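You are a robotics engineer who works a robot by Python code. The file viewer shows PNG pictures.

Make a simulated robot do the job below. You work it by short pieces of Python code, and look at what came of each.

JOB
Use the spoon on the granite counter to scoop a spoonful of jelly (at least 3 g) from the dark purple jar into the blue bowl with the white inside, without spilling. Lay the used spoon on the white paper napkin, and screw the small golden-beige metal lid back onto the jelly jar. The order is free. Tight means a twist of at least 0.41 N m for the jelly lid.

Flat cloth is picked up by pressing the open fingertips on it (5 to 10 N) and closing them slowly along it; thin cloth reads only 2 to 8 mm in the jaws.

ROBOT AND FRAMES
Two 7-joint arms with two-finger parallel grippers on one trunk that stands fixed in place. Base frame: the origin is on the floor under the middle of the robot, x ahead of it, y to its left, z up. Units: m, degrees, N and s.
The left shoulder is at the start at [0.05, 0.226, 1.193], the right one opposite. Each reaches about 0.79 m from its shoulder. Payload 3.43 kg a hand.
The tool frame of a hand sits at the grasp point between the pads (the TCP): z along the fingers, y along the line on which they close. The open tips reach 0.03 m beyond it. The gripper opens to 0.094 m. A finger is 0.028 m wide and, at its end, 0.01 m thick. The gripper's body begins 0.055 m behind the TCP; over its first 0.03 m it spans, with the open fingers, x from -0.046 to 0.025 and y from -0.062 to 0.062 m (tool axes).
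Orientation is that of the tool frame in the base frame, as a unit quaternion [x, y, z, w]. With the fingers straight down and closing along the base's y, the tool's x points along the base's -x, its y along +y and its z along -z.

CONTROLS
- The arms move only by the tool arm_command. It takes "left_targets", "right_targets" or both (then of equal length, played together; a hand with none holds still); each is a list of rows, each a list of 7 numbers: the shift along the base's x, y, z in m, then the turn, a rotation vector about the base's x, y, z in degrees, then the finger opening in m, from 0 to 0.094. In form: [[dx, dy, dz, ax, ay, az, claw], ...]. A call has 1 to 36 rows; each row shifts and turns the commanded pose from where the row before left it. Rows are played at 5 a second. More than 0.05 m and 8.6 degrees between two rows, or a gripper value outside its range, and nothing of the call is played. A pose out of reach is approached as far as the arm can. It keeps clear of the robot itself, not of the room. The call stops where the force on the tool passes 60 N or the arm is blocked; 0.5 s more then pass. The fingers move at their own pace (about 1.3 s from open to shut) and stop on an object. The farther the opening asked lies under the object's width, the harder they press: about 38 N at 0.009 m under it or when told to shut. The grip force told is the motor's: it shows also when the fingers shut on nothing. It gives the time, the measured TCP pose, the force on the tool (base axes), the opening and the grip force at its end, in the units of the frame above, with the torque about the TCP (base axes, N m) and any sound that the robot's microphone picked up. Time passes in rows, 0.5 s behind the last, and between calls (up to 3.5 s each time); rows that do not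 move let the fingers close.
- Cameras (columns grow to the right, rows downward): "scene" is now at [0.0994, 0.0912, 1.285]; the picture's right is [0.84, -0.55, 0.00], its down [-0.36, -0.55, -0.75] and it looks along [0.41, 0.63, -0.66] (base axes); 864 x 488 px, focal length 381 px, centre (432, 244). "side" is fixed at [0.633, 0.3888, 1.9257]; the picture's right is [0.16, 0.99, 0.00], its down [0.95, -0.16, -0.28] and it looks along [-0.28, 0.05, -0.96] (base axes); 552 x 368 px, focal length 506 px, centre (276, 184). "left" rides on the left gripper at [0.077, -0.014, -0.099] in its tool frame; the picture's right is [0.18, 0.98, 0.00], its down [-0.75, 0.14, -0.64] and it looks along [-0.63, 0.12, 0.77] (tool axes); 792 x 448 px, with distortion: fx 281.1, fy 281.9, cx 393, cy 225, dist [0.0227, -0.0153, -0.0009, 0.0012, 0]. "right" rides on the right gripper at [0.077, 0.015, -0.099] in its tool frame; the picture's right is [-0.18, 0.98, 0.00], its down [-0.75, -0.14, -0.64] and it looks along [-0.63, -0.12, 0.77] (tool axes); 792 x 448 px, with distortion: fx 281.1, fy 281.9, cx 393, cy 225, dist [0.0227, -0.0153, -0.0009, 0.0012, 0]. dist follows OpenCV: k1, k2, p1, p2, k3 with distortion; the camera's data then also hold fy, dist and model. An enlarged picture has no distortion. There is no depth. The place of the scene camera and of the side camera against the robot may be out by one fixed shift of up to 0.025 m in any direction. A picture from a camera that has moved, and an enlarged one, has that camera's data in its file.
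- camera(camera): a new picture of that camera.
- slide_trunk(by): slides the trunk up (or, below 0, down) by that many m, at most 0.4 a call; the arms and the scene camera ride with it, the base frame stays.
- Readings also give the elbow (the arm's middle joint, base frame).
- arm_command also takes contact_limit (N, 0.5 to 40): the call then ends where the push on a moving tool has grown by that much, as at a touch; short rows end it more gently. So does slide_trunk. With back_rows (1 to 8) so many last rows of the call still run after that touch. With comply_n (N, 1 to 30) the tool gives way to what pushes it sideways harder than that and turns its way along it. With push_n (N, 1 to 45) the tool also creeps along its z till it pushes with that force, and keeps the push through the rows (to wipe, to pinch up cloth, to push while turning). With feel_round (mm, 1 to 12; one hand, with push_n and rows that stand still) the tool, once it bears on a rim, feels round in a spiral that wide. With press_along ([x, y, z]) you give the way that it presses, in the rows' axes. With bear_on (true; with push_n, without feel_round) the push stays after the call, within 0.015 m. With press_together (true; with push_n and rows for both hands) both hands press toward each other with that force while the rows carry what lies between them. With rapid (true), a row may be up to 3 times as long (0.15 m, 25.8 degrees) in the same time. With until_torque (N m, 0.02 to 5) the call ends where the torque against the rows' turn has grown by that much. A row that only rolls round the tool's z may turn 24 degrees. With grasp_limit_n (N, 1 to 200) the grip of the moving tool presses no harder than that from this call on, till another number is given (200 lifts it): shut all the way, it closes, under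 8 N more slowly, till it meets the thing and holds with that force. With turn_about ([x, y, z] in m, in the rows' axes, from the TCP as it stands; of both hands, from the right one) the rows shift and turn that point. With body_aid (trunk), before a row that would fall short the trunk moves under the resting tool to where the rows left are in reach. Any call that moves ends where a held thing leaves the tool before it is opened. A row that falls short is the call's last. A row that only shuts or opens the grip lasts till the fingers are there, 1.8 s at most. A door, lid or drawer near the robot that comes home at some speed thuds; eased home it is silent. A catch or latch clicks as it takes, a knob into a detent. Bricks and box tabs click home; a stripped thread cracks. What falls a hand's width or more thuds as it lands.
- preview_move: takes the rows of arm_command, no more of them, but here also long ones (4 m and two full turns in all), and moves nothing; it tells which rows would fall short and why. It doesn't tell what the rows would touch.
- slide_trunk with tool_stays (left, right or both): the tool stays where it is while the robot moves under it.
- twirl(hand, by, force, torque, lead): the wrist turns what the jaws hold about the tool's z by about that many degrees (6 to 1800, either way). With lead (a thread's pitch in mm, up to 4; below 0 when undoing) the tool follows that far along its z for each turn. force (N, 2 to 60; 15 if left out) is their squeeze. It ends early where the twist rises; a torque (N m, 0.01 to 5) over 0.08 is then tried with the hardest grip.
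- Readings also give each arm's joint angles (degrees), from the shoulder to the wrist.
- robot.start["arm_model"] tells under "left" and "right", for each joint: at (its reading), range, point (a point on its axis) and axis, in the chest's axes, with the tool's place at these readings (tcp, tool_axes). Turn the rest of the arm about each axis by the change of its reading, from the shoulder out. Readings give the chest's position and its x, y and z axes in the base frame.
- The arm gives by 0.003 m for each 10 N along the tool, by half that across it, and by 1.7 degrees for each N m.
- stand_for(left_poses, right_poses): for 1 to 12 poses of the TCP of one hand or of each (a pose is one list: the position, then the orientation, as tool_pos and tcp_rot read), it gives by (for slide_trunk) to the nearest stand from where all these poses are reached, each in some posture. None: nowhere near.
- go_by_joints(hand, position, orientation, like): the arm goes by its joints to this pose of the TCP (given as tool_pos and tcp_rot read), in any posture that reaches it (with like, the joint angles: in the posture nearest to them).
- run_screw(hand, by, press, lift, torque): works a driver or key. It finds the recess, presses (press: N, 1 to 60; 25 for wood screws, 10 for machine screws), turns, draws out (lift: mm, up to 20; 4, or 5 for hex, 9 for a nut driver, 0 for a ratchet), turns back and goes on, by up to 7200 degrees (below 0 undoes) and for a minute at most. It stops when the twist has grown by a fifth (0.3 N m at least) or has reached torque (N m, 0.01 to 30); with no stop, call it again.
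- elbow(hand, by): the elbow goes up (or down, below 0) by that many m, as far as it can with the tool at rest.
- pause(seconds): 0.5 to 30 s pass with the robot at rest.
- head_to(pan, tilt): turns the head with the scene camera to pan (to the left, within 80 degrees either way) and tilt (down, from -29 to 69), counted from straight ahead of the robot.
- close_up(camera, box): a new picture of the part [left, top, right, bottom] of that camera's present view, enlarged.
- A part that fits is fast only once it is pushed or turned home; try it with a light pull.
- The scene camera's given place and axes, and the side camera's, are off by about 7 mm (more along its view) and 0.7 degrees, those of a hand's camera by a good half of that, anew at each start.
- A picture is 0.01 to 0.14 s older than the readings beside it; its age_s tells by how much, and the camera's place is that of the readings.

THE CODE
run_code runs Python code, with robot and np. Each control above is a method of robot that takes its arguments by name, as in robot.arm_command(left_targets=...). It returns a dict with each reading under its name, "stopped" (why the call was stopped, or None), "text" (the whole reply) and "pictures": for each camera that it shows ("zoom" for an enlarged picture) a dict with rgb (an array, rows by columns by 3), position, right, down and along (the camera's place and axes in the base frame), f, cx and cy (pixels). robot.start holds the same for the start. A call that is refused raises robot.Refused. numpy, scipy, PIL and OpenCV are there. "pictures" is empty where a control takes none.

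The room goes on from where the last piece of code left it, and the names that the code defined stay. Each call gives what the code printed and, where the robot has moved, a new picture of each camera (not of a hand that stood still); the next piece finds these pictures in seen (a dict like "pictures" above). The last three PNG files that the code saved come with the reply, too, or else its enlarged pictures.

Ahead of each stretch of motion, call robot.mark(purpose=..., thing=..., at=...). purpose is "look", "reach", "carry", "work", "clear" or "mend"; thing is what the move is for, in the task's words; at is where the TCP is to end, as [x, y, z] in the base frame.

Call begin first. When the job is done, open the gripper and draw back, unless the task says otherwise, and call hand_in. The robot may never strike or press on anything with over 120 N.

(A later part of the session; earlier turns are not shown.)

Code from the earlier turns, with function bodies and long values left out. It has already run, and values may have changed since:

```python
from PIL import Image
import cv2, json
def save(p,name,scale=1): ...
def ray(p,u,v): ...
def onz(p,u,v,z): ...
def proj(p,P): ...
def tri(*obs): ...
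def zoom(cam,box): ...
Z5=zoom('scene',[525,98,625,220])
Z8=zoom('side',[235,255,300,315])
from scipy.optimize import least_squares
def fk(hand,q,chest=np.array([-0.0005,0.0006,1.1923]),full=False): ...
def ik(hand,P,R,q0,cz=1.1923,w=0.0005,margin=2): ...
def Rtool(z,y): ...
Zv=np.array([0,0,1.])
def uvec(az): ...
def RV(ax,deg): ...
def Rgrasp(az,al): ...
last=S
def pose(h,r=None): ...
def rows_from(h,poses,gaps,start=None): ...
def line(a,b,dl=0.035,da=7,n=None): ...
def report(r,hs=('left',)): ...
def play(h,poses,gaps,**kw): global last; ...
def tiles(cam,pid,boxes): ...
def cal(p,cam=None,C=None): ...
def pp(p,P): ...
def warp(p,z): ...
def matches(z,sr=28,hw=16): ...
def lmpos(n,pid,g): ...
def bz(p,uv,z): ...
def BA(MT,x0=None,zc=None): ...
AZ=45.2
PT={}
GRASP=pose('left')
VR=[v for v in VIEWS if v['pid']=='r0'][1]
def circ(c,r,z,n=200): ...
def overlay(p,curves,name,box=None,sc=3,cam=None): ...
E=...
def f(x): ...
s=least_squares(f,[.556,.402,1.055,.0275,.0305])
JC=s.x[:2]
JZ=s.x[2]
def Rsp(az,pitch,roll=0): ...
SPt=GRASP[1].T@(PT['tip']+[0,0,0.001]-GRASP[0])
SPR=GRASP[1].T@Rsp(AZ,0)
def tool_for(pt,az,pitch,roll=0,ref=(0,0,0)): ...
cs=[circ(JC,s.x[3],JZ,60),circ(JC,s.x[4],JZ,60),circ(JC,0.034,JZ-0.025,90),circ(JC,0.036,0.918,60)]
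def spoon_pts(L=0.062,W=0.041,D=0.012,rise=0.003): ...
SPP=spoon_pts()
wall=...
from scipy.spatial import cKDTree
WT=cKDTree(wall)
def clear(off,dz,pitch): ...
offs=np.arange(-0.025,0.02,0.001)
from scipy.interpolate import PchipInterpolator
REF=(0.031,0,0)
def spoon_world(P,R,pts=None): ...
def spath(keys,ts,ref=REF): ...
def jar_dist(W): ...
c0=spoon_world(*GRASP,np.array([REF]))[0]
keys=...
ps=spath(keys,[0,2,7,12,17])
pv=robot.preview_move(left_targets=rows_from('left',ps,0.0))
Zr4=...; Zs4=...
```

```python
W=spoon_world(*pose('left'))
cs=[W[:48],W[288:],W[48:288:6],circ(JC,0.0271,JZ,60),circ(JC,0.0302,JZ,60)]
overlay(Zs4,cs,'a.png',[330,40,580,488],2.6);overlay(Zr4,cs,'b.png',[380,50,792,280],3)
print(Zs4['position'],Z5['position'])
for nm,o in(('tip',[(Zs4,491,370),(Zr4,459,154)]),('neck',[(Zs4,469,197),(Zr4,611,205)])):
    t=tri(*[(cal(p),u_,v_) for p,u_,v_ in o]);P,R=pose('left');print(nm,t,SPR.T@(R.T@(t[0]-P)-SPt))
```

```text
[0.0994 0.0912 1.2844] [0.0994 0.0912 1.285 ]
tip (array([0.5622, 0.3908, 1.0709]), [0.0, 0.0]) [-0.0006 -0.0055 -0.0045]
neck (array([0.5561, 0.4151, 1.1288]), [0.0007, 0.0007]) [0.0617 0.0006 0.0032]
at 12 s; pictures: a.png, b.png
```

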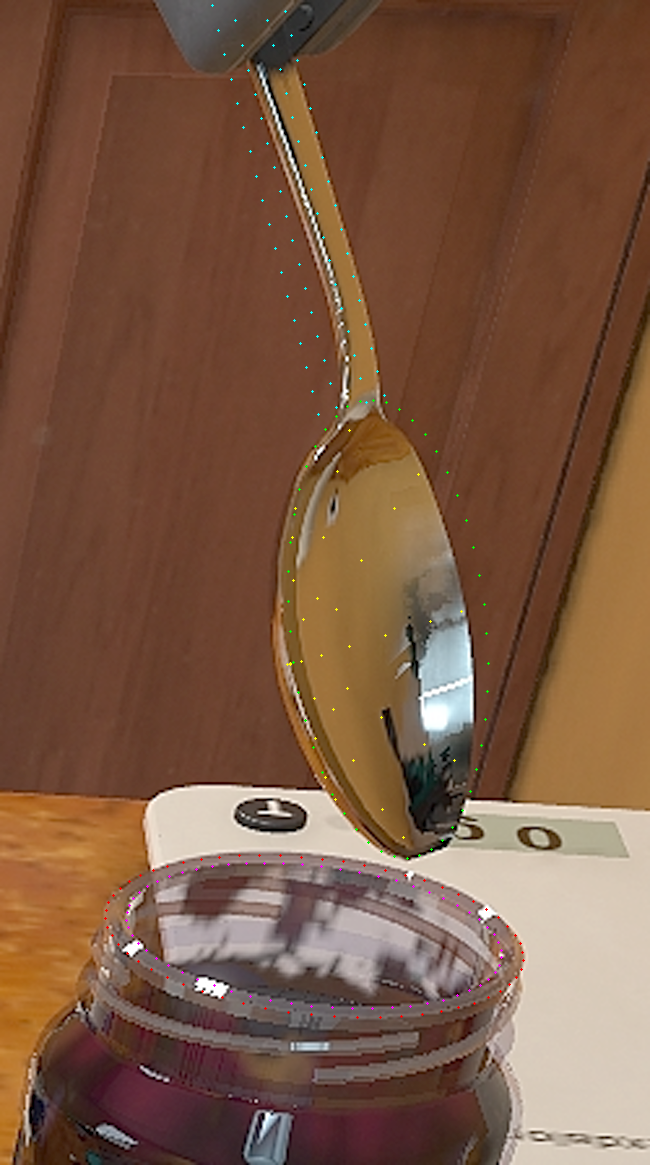

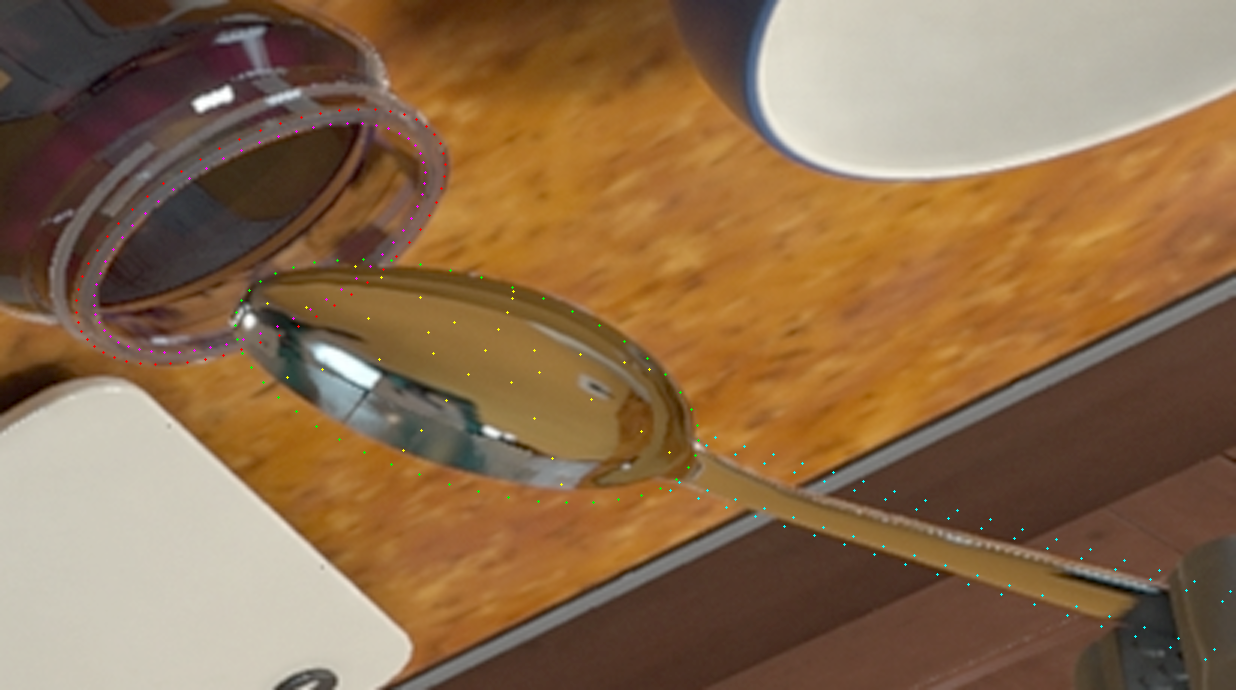

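```python
def jk(off,dz,az,pitch): return [*(JC+uvec(az)[:2]*off/1000),JZ+dz/1000,az,pitch,0]
keys=[jk(0,45,90,60),jk(3,15,88,60),jk(0,-15,86,60),jk(-11,-45,85,59)]
ps=spath(keys,[0,6,12,19])
pv=robot.preview_move(left_targets=rows_from('left',ps,0.0));print(pv['text'])
if 'every row' in pv['text']:
    robot.mark(purpose='work',thing='spoon in the jelly jar',at=ps[-1][0].tolist())
    r=play('left',ps,0.0,contact_limit=5)
    Zs5=zoom('scene',[520,40,650,170]);Zs5['cam']='scene'
    Zr5=zoom('right',[650,150,792,250]);Zr5['cam']='right'
    W=spoon_world(*pose('left'))
    cs=[W[:48],W[288:],W[48:288:6],circ(JC,0.0271,JZ,60),circ(JC,0.0302,JZ,60)]
    overlay(Zs5,cs,'a.png',[250,0,650,488],2);overlay(Zr5,cs,'b.png',None,1.5)
```

```text
every row is in reach
t 16.3 stopped None chest [0.0004, -0.0001, 1.1931]
left [0.5601 0.4243 1.1083] err mm [ 0.2218 -0.6702 -1.3854] deg [0.1408 0.1596 0.3747] 
 F [-0.9, -0.5, -1.6] T [0.01, 0.02, -0.01] gap 0.009 37.7 q [-59.8, 143.4, 47.2, 70.6, -96.1, 90.8, -69.1] elb [0.273, 0.3956, 1.3083]
left joints allow a turn about the tool's z of : [100.0, -240.0]
at 16 s; pictures: scene, left, side, a.png, b.png
```

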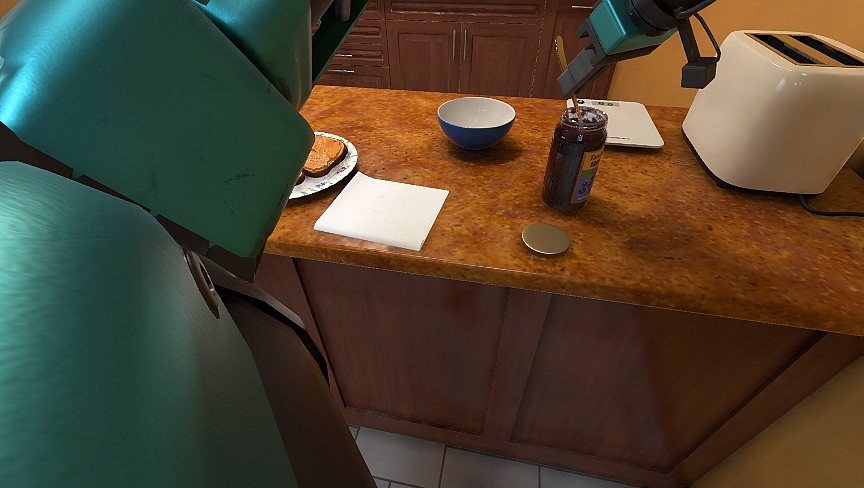

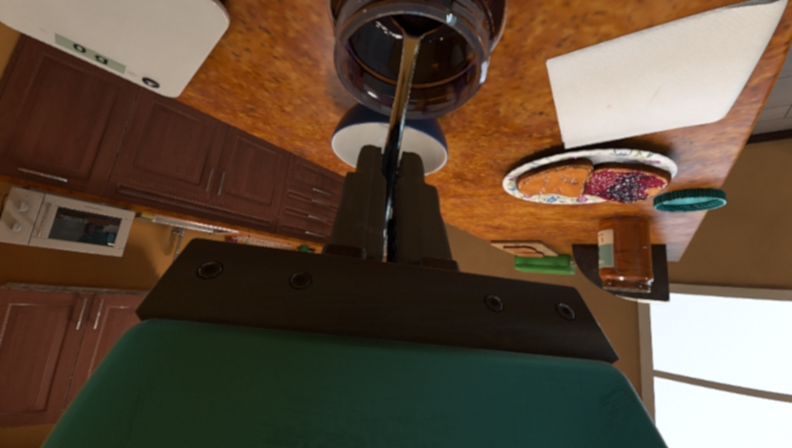

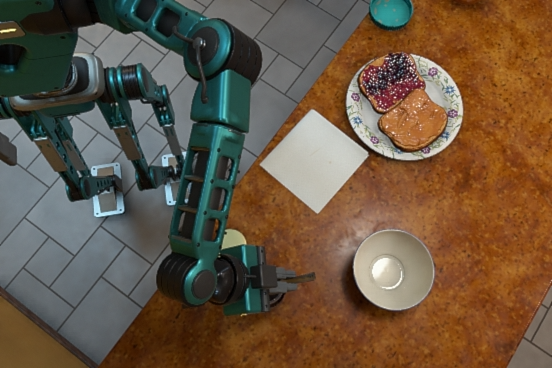

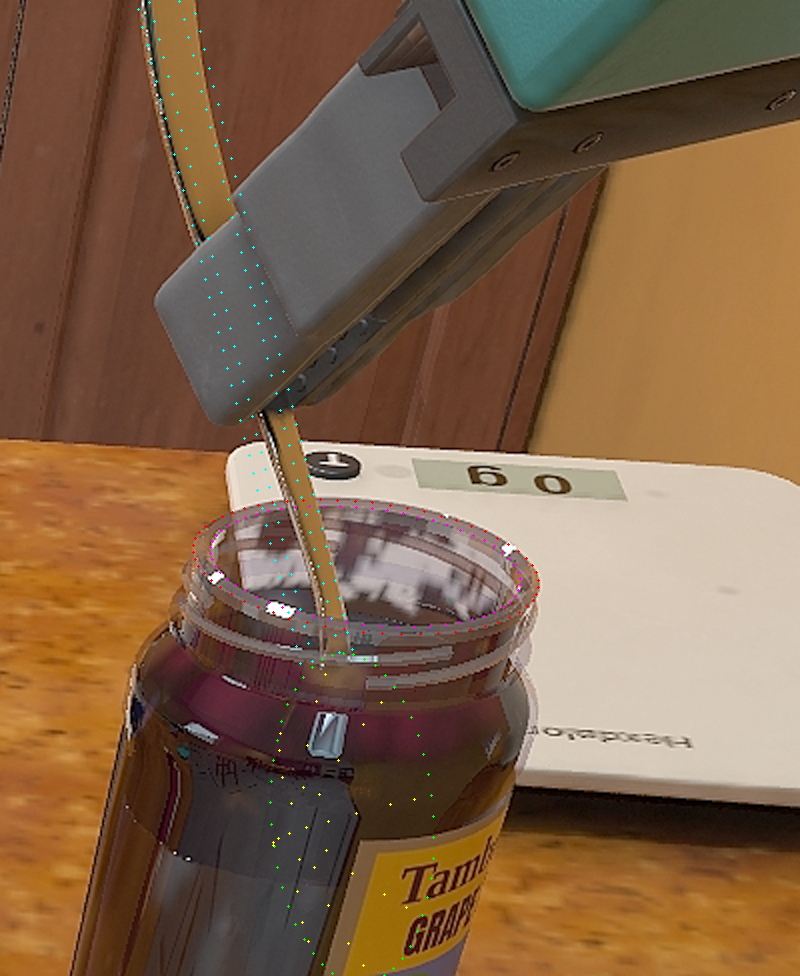

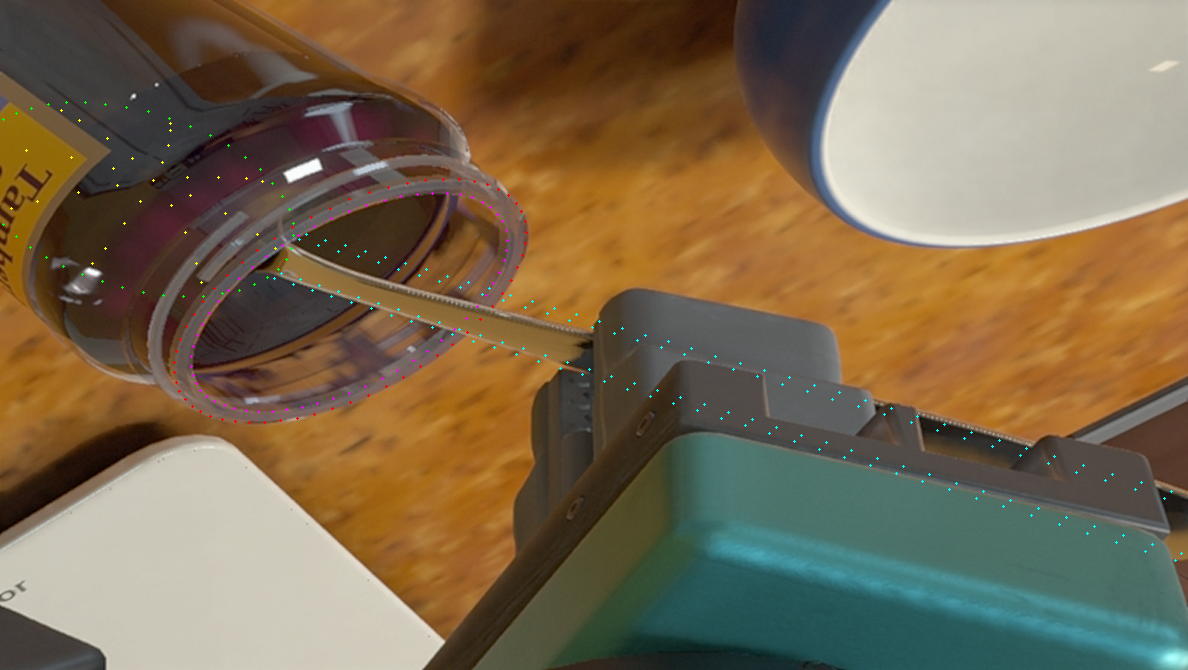

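```python
keys=[jk(-11,-45,85,59),jk(-9,-34,87,53),jk(-7,-24,89,46),jk(-3,-14,92,37),jk(3,-4,95,30),jk(7,6,99,20),jk(7,15,104,8),jk(5,26,110,-2)]
ps=spath(keys,[0,3,6,9,12,15,18,21])
pv=robot.preview_move(left_targets=rows_from('left',ps,0.0));print(pv['text'])
if 'every row' in pv['text']:
    robot.mark(purpose='work',thing='spoonful of jelly',at=ps[-1][0].tolist())
    r=play('left',ps,0.0)
    Zs6=zoom('scene',[530,60,640,130]);Zs6['cam']='scene'
    Zr6=zoom('right',[660,160,780,230]);Zr6['cam']='right'
    Zd6=zoom('side',[225,255,315,315]);Zd6['cam']='side'
```

```text
every row is in reach
t 21.2 stopped None chest [0.0, 0.0004, 1.1919]
left [0.523  0.5008 1.101 ] err mm [ 1.7362 -2.0141  0.3874] deg [-0.1412 -0.0135  0.2383] 
 F [-0.1, 0.3, -0.2] T [0.02, 0.03, 0.0] gap 0.009 37.9 q [-61.1, 126.0, 46.1, 43.0, -42.3, 88.4, -87.8] elb [0.2232, 0.4627, 1.2733]
left joints allow a turn about the tool's z of : [80.0, -280.0]
at 21 s; pictures: scene, left, side, 069_zoom.png, 070_zoom.png, 071_zoom.png
```

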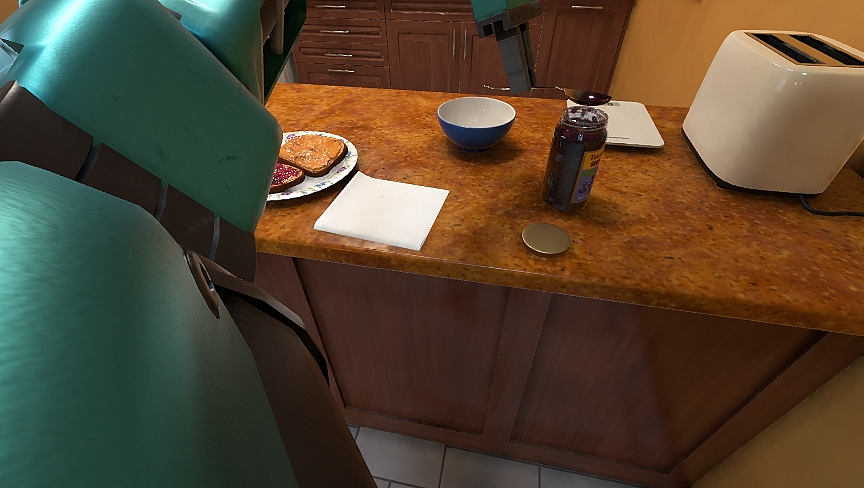

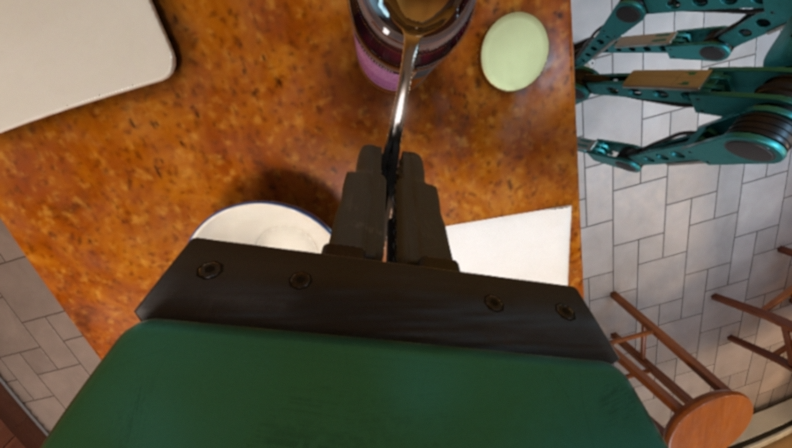

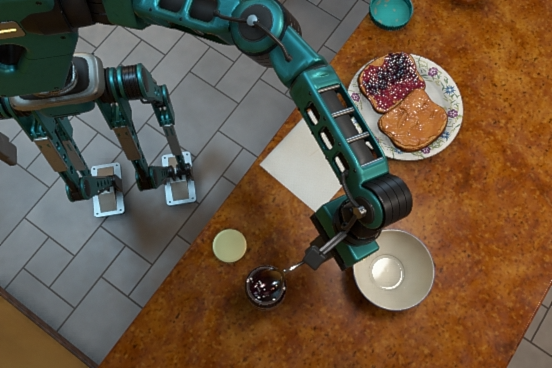

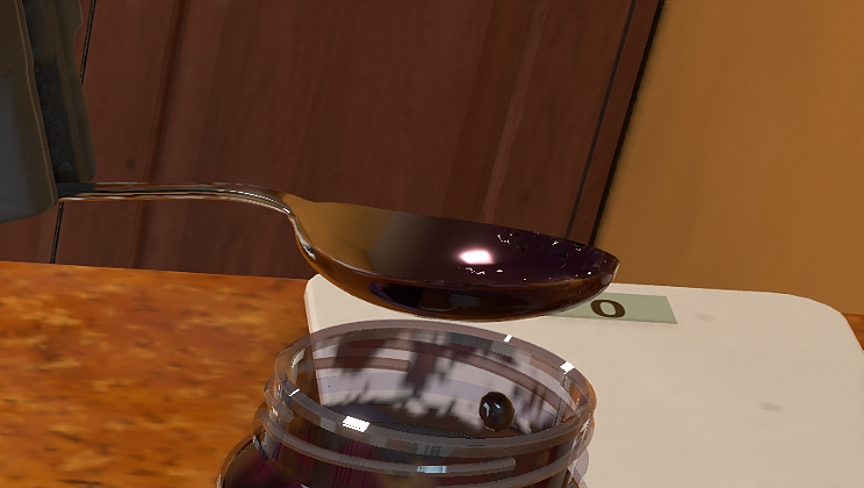

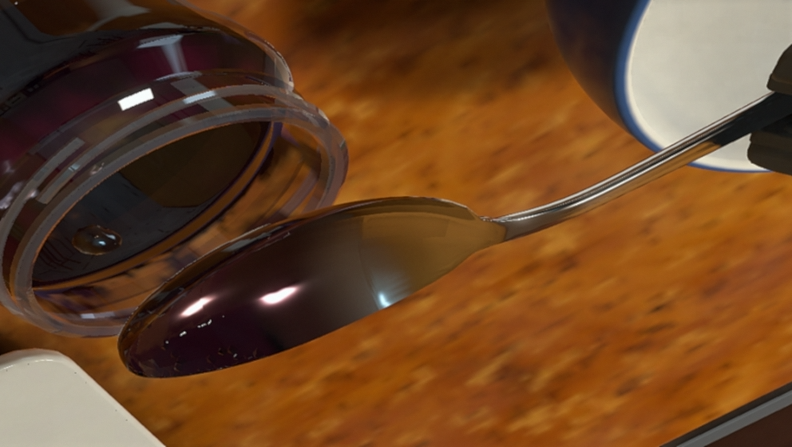

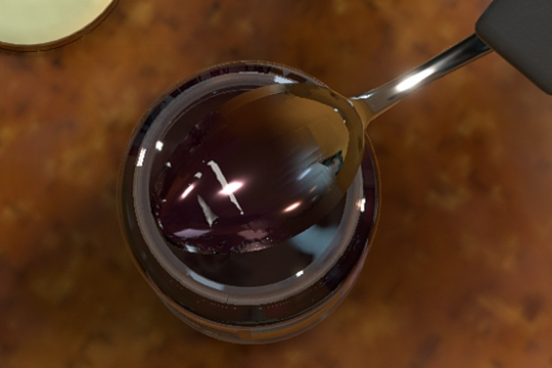

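```python
Zs7=zoom('scene',[556,78,624,116]);Zs7['cam']='scene'
Zd7=zoom('side',[243,272,291,304]);Zd7['cam']='side'
Zl7=zoom('left',[350,0,480,70]);Zl7['cam']='left'
overlay(Zs7,[],'a.png',None,1.6);overlay(Zd7,[],'b.png',None,2);overlay(Zl7,[],'c.png',None,1.2)
```

```text
at 21 s; pictures: a.png, b.png, c.png
```

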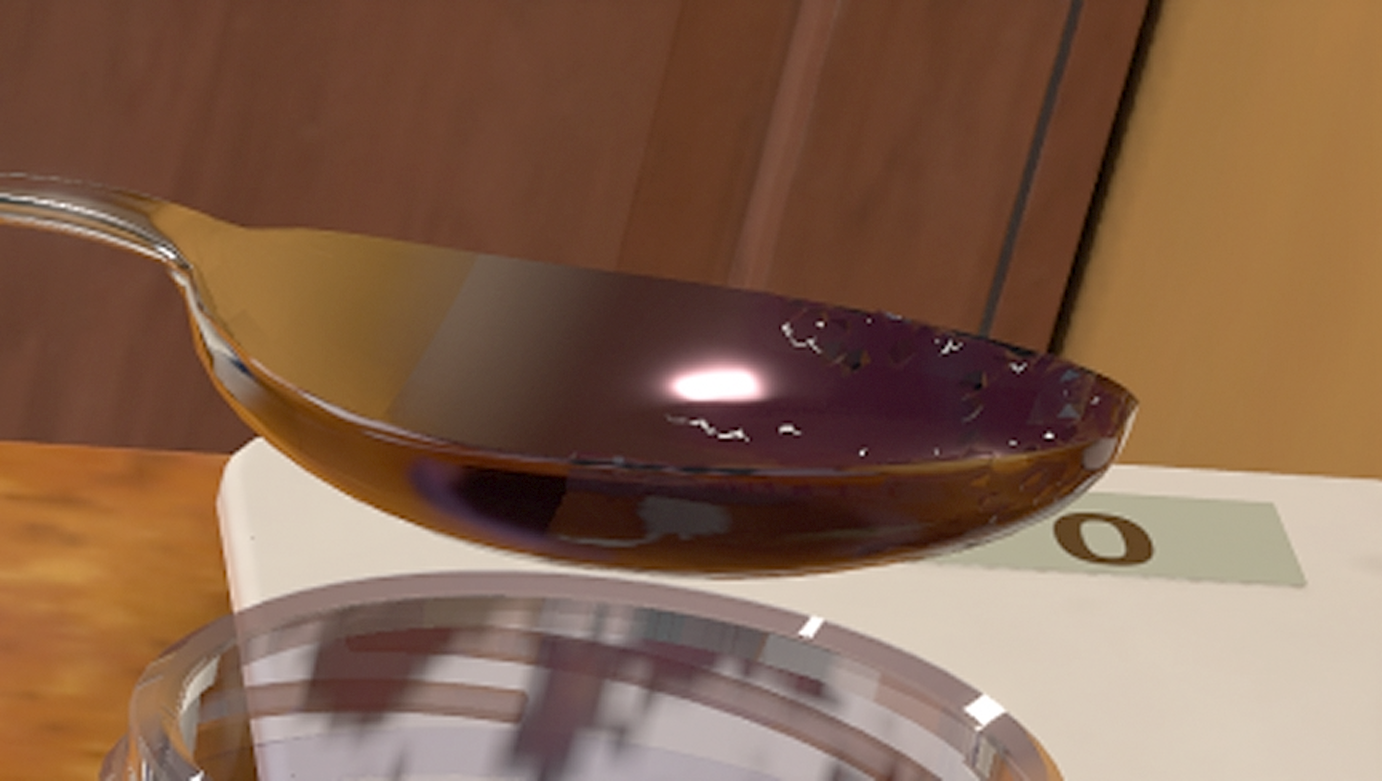

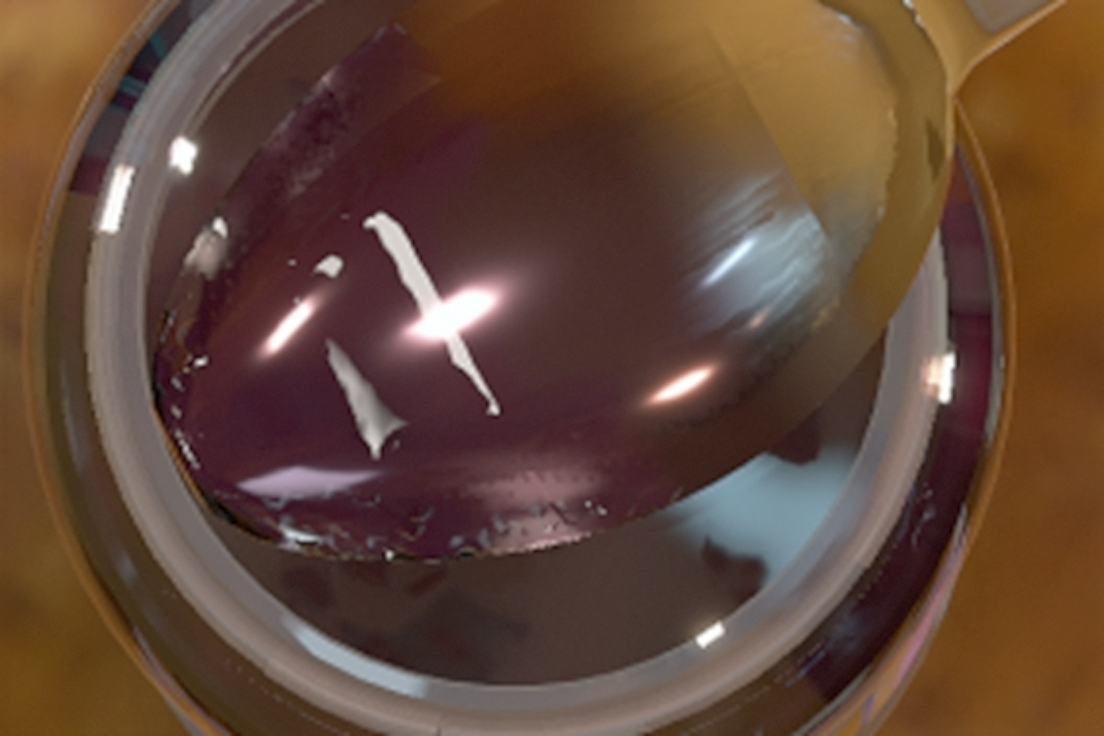

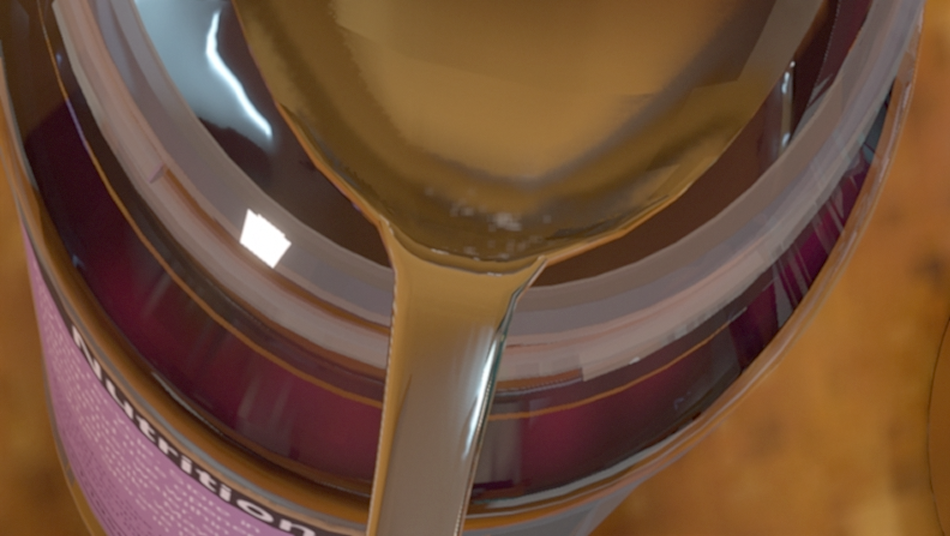

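```python
r=robot.pause(seconds=3);print(r['left_ft_force'],r.get('left_mean force'),r['time_s'])
Zs8=zoom('scene',[550,78,630,124]);Zs8['cam']='scene'
Zd8=zoom('side',[238,266,295,304]);Zd8['cam']='side'
Zr8=zoom('right',[665,175,755,226]);Zr8['cam']='right'
overlay(Zs8,[],'a.png',None,1.4);overlay(Zd8,[],'b.png',None,2);overlay(Zr8,[],'c.png',None,1.4)
```

```text
[0.1, -0.1, -1.0] [-0.05, -0.06, -0.41] 24.2
at 24 s; pictures: scene, side, a.png, b.png, c.png
```

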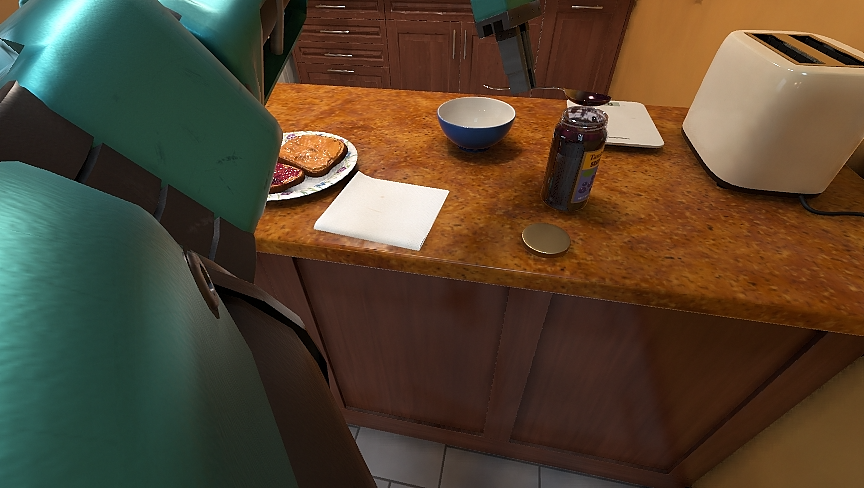

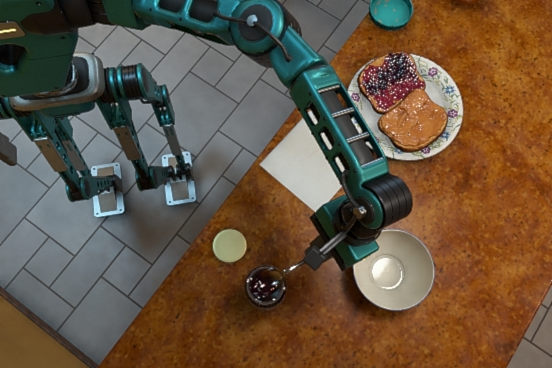

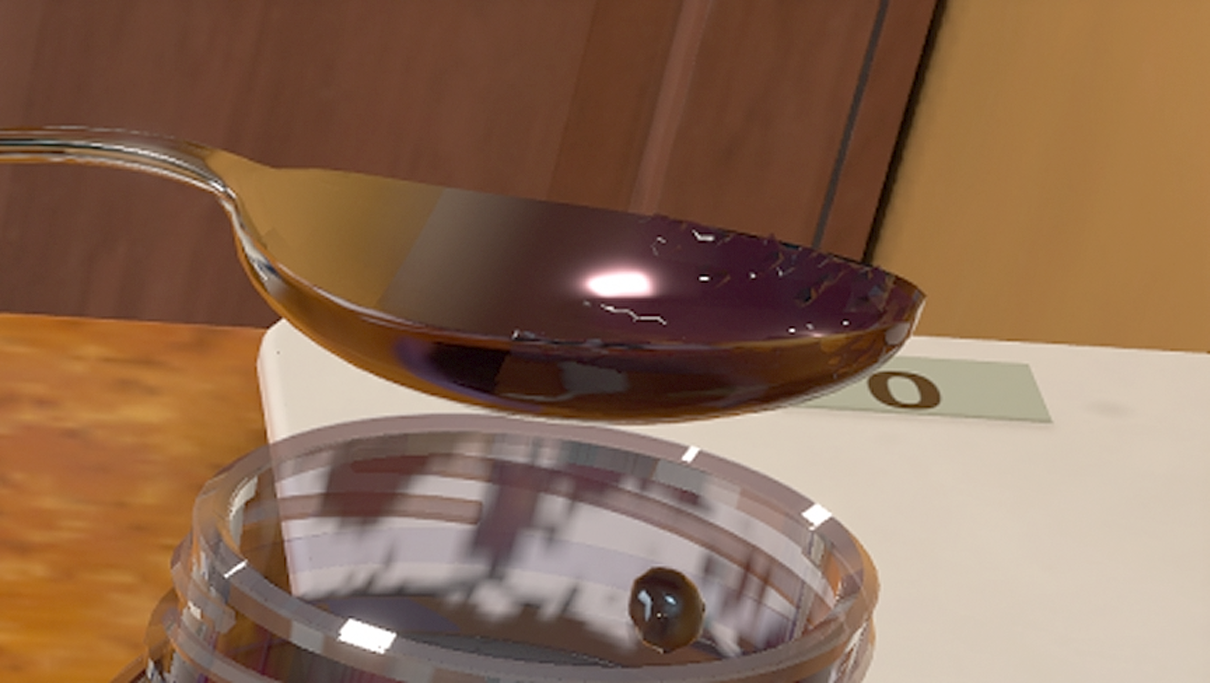

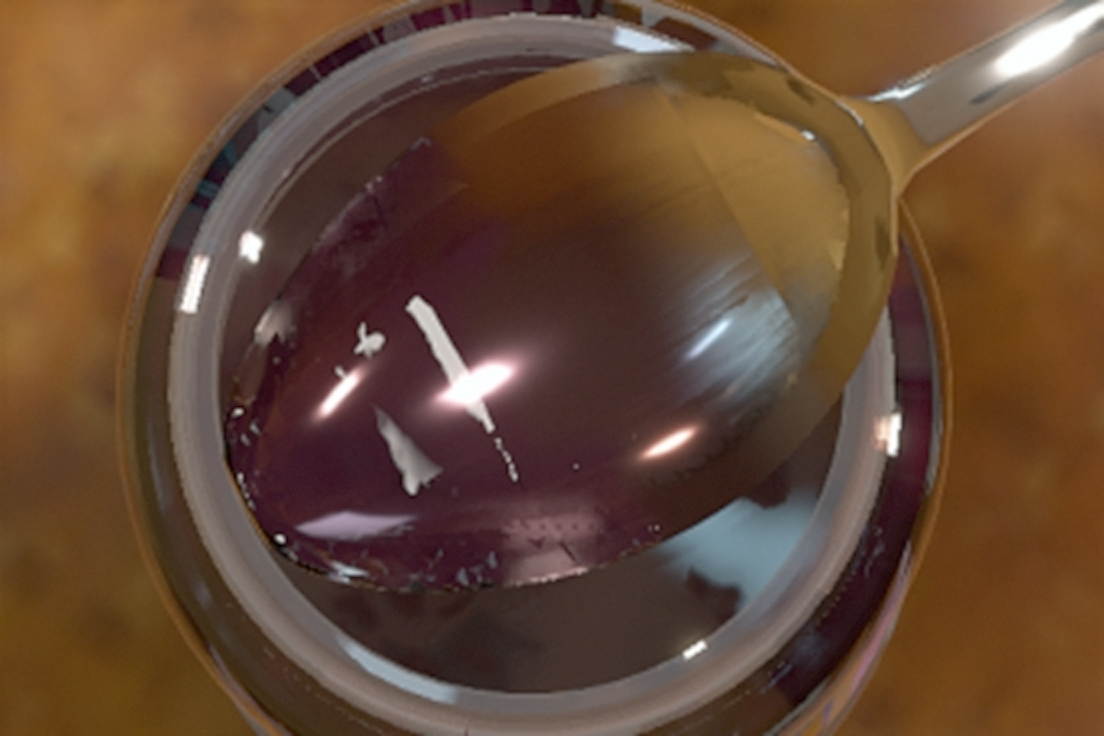

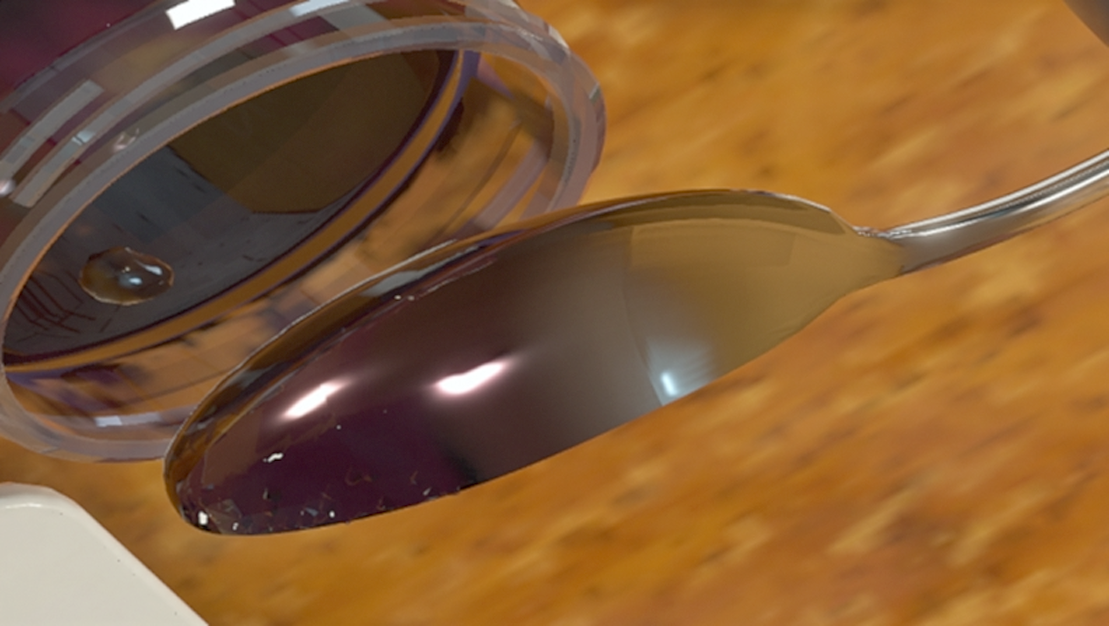

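```python
print(tri((cal(Zs6),497,411),(cal(Zr6),98,240)),tri((cal(Zs8),666/1.4,608/1.4),(cal(Zr8),127/1.4,276/1.4)))
def avgzoom(cam,box,n=4):
    ps_=[zoom(cam,box) for _ in range(n)];p=dict(ps_[0]);p['rgb']=np.mean([np.asarray(a['rgb'],float) for a in ps_],0);p['cam']=cam;return p
def enh(p,name,sc=2):
    im=np.asarray(p['rgb'],np.float32)+6
    im=cv2.resize(im,None,fx=sc,fy=sc,interpolation=cv2.INTER_CUBIC).clip(1,None)
    l=np.log(im);h=l-cv2.GaussianBlur(l,(0,0),25)
    Image.fromarray((128+h*260+(l-l.mean())*25).clip(0,255).astype(np.uint8)).save(name)
enh(avgzoom('scene',[556,78,624,116]),'a.png',1.6);enh(avgzoom('side',[238,266,295,304]),'b.png',2.2);enh(avgzoom('right',[675,185,745,226]),'c.png',1.6)
```

```text
(array([0.5588, 0.3874, 1.0559]), [0.0003, 0.0003]) (array([0.5591, 0.3878, 1.0557]), [0.0002, 0.0002])
at 24 s; pictures: a.png, b.png, c.png
```

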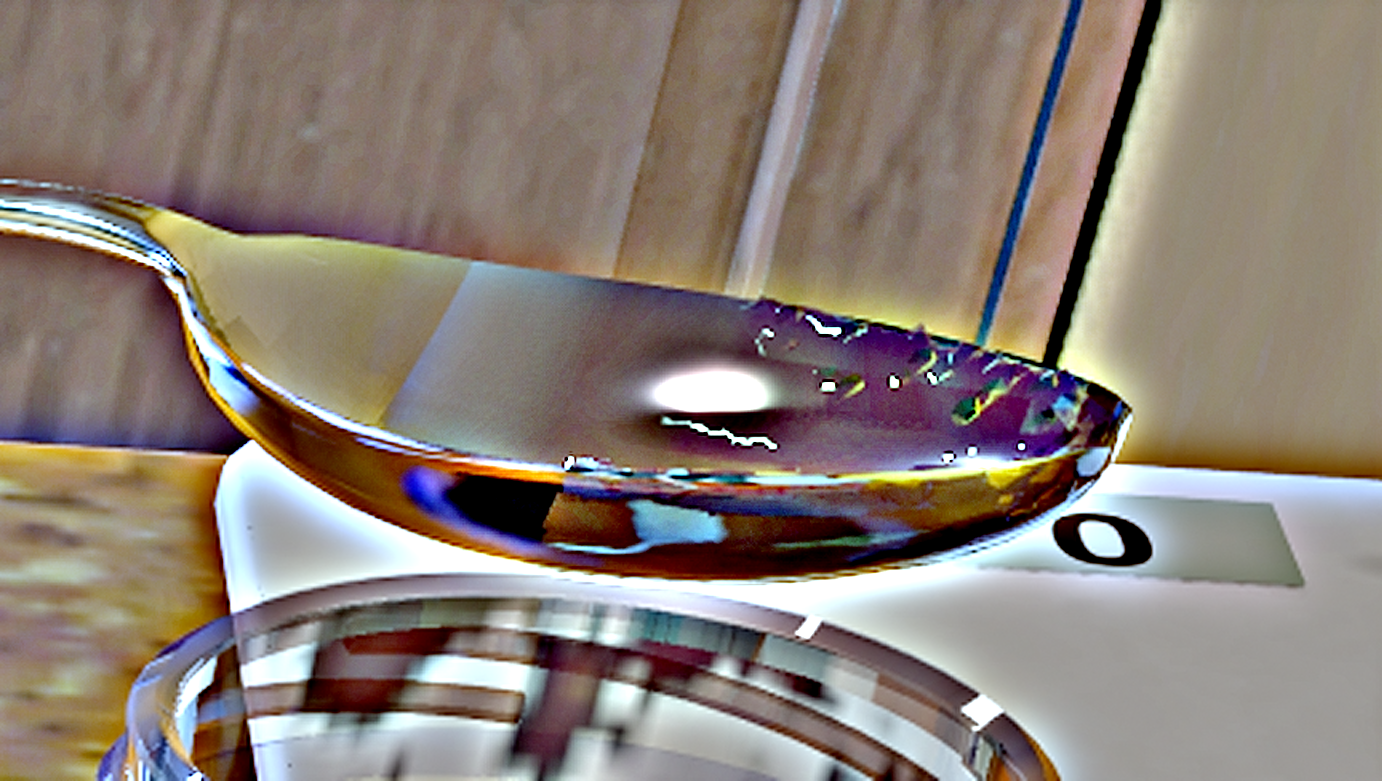

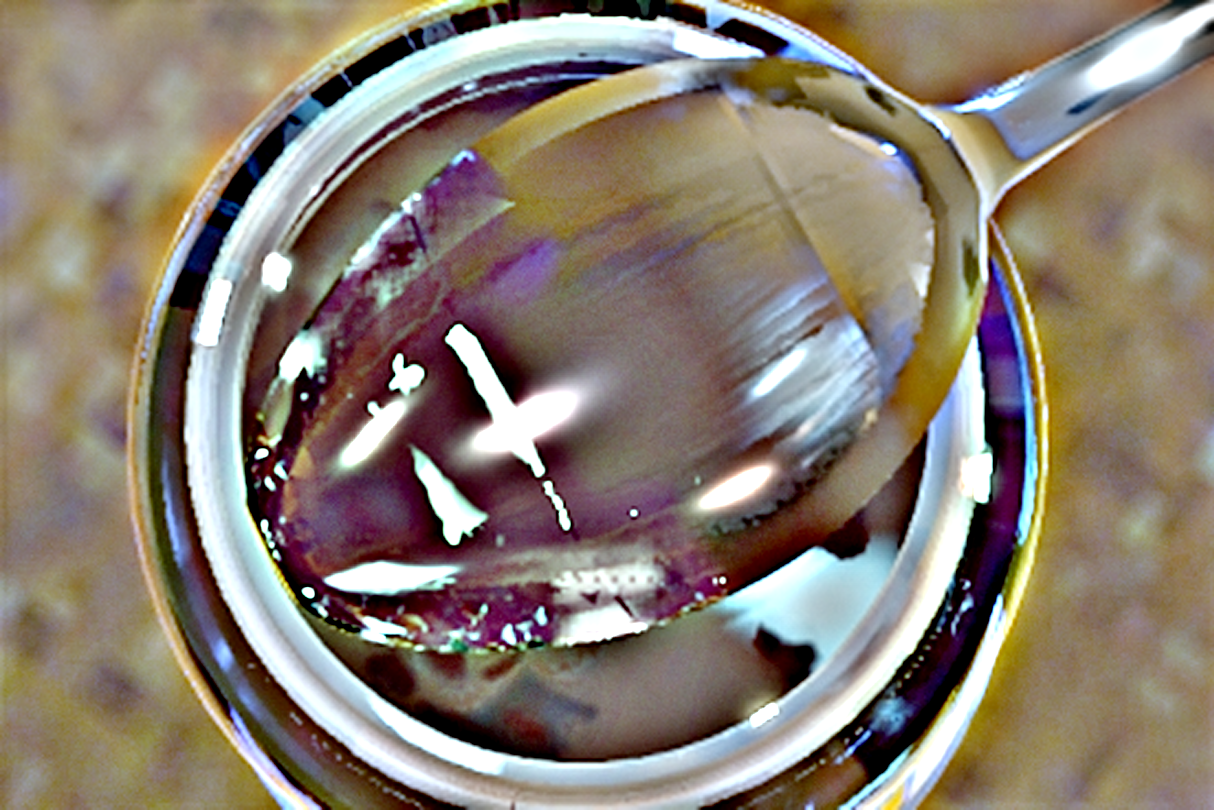

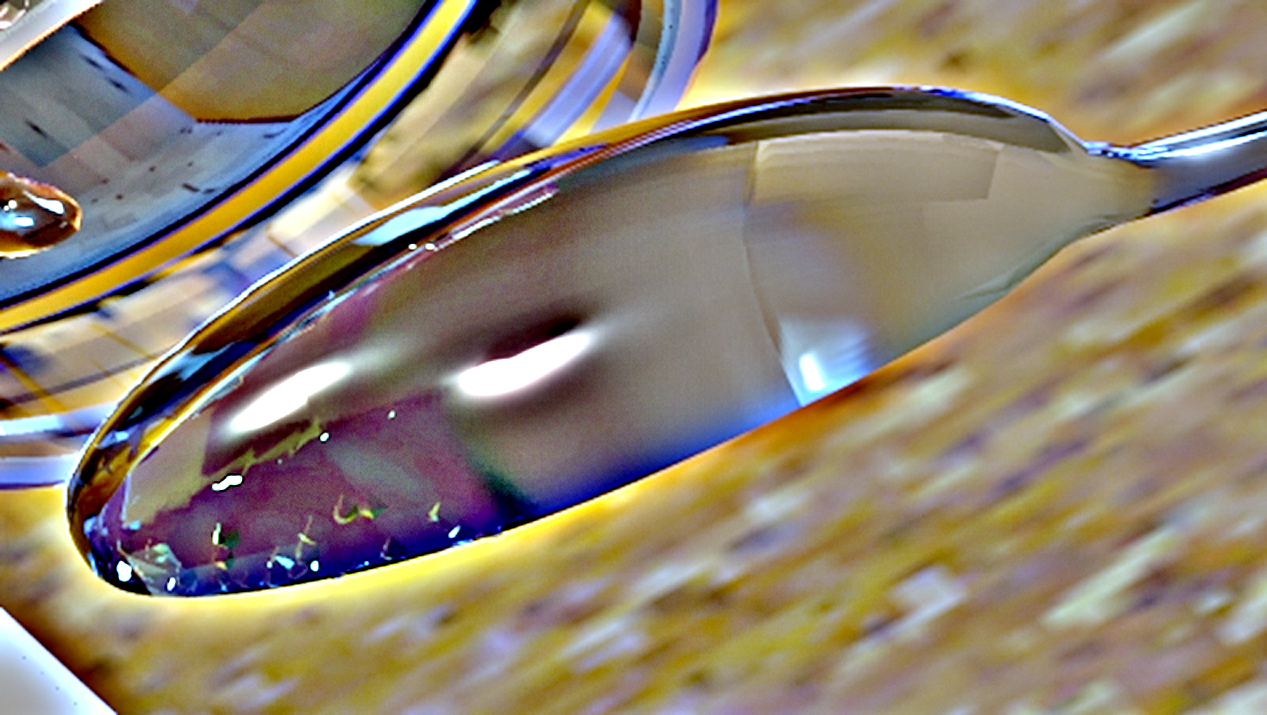

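```python
r=robot.pause(seconds=0.73);print(r['left_ft_force'],r.get('left_mean force'),r['time_s'])
Zs9=zoom('scene',[540,78,640,140]);Zs9['cam']='scene';print(Zs9['age_s'],Zs8['age_s'],Zs6['age_s'])
Zd9=zoom('side',[238,266,295,304]);Zd9['cam']='side'
overlay(Zs9,[],'a.png',[200,0,700,488],2.2);overlay(Zd9,[],'b.png',None,2)
```

```text
[-0.7, -0.1, -1.1] [-0.13, -0.26, -0.61] 24.9
0.025 0.024 0.054
at 25 s; pictures: scene, side, a.png, b.png
```

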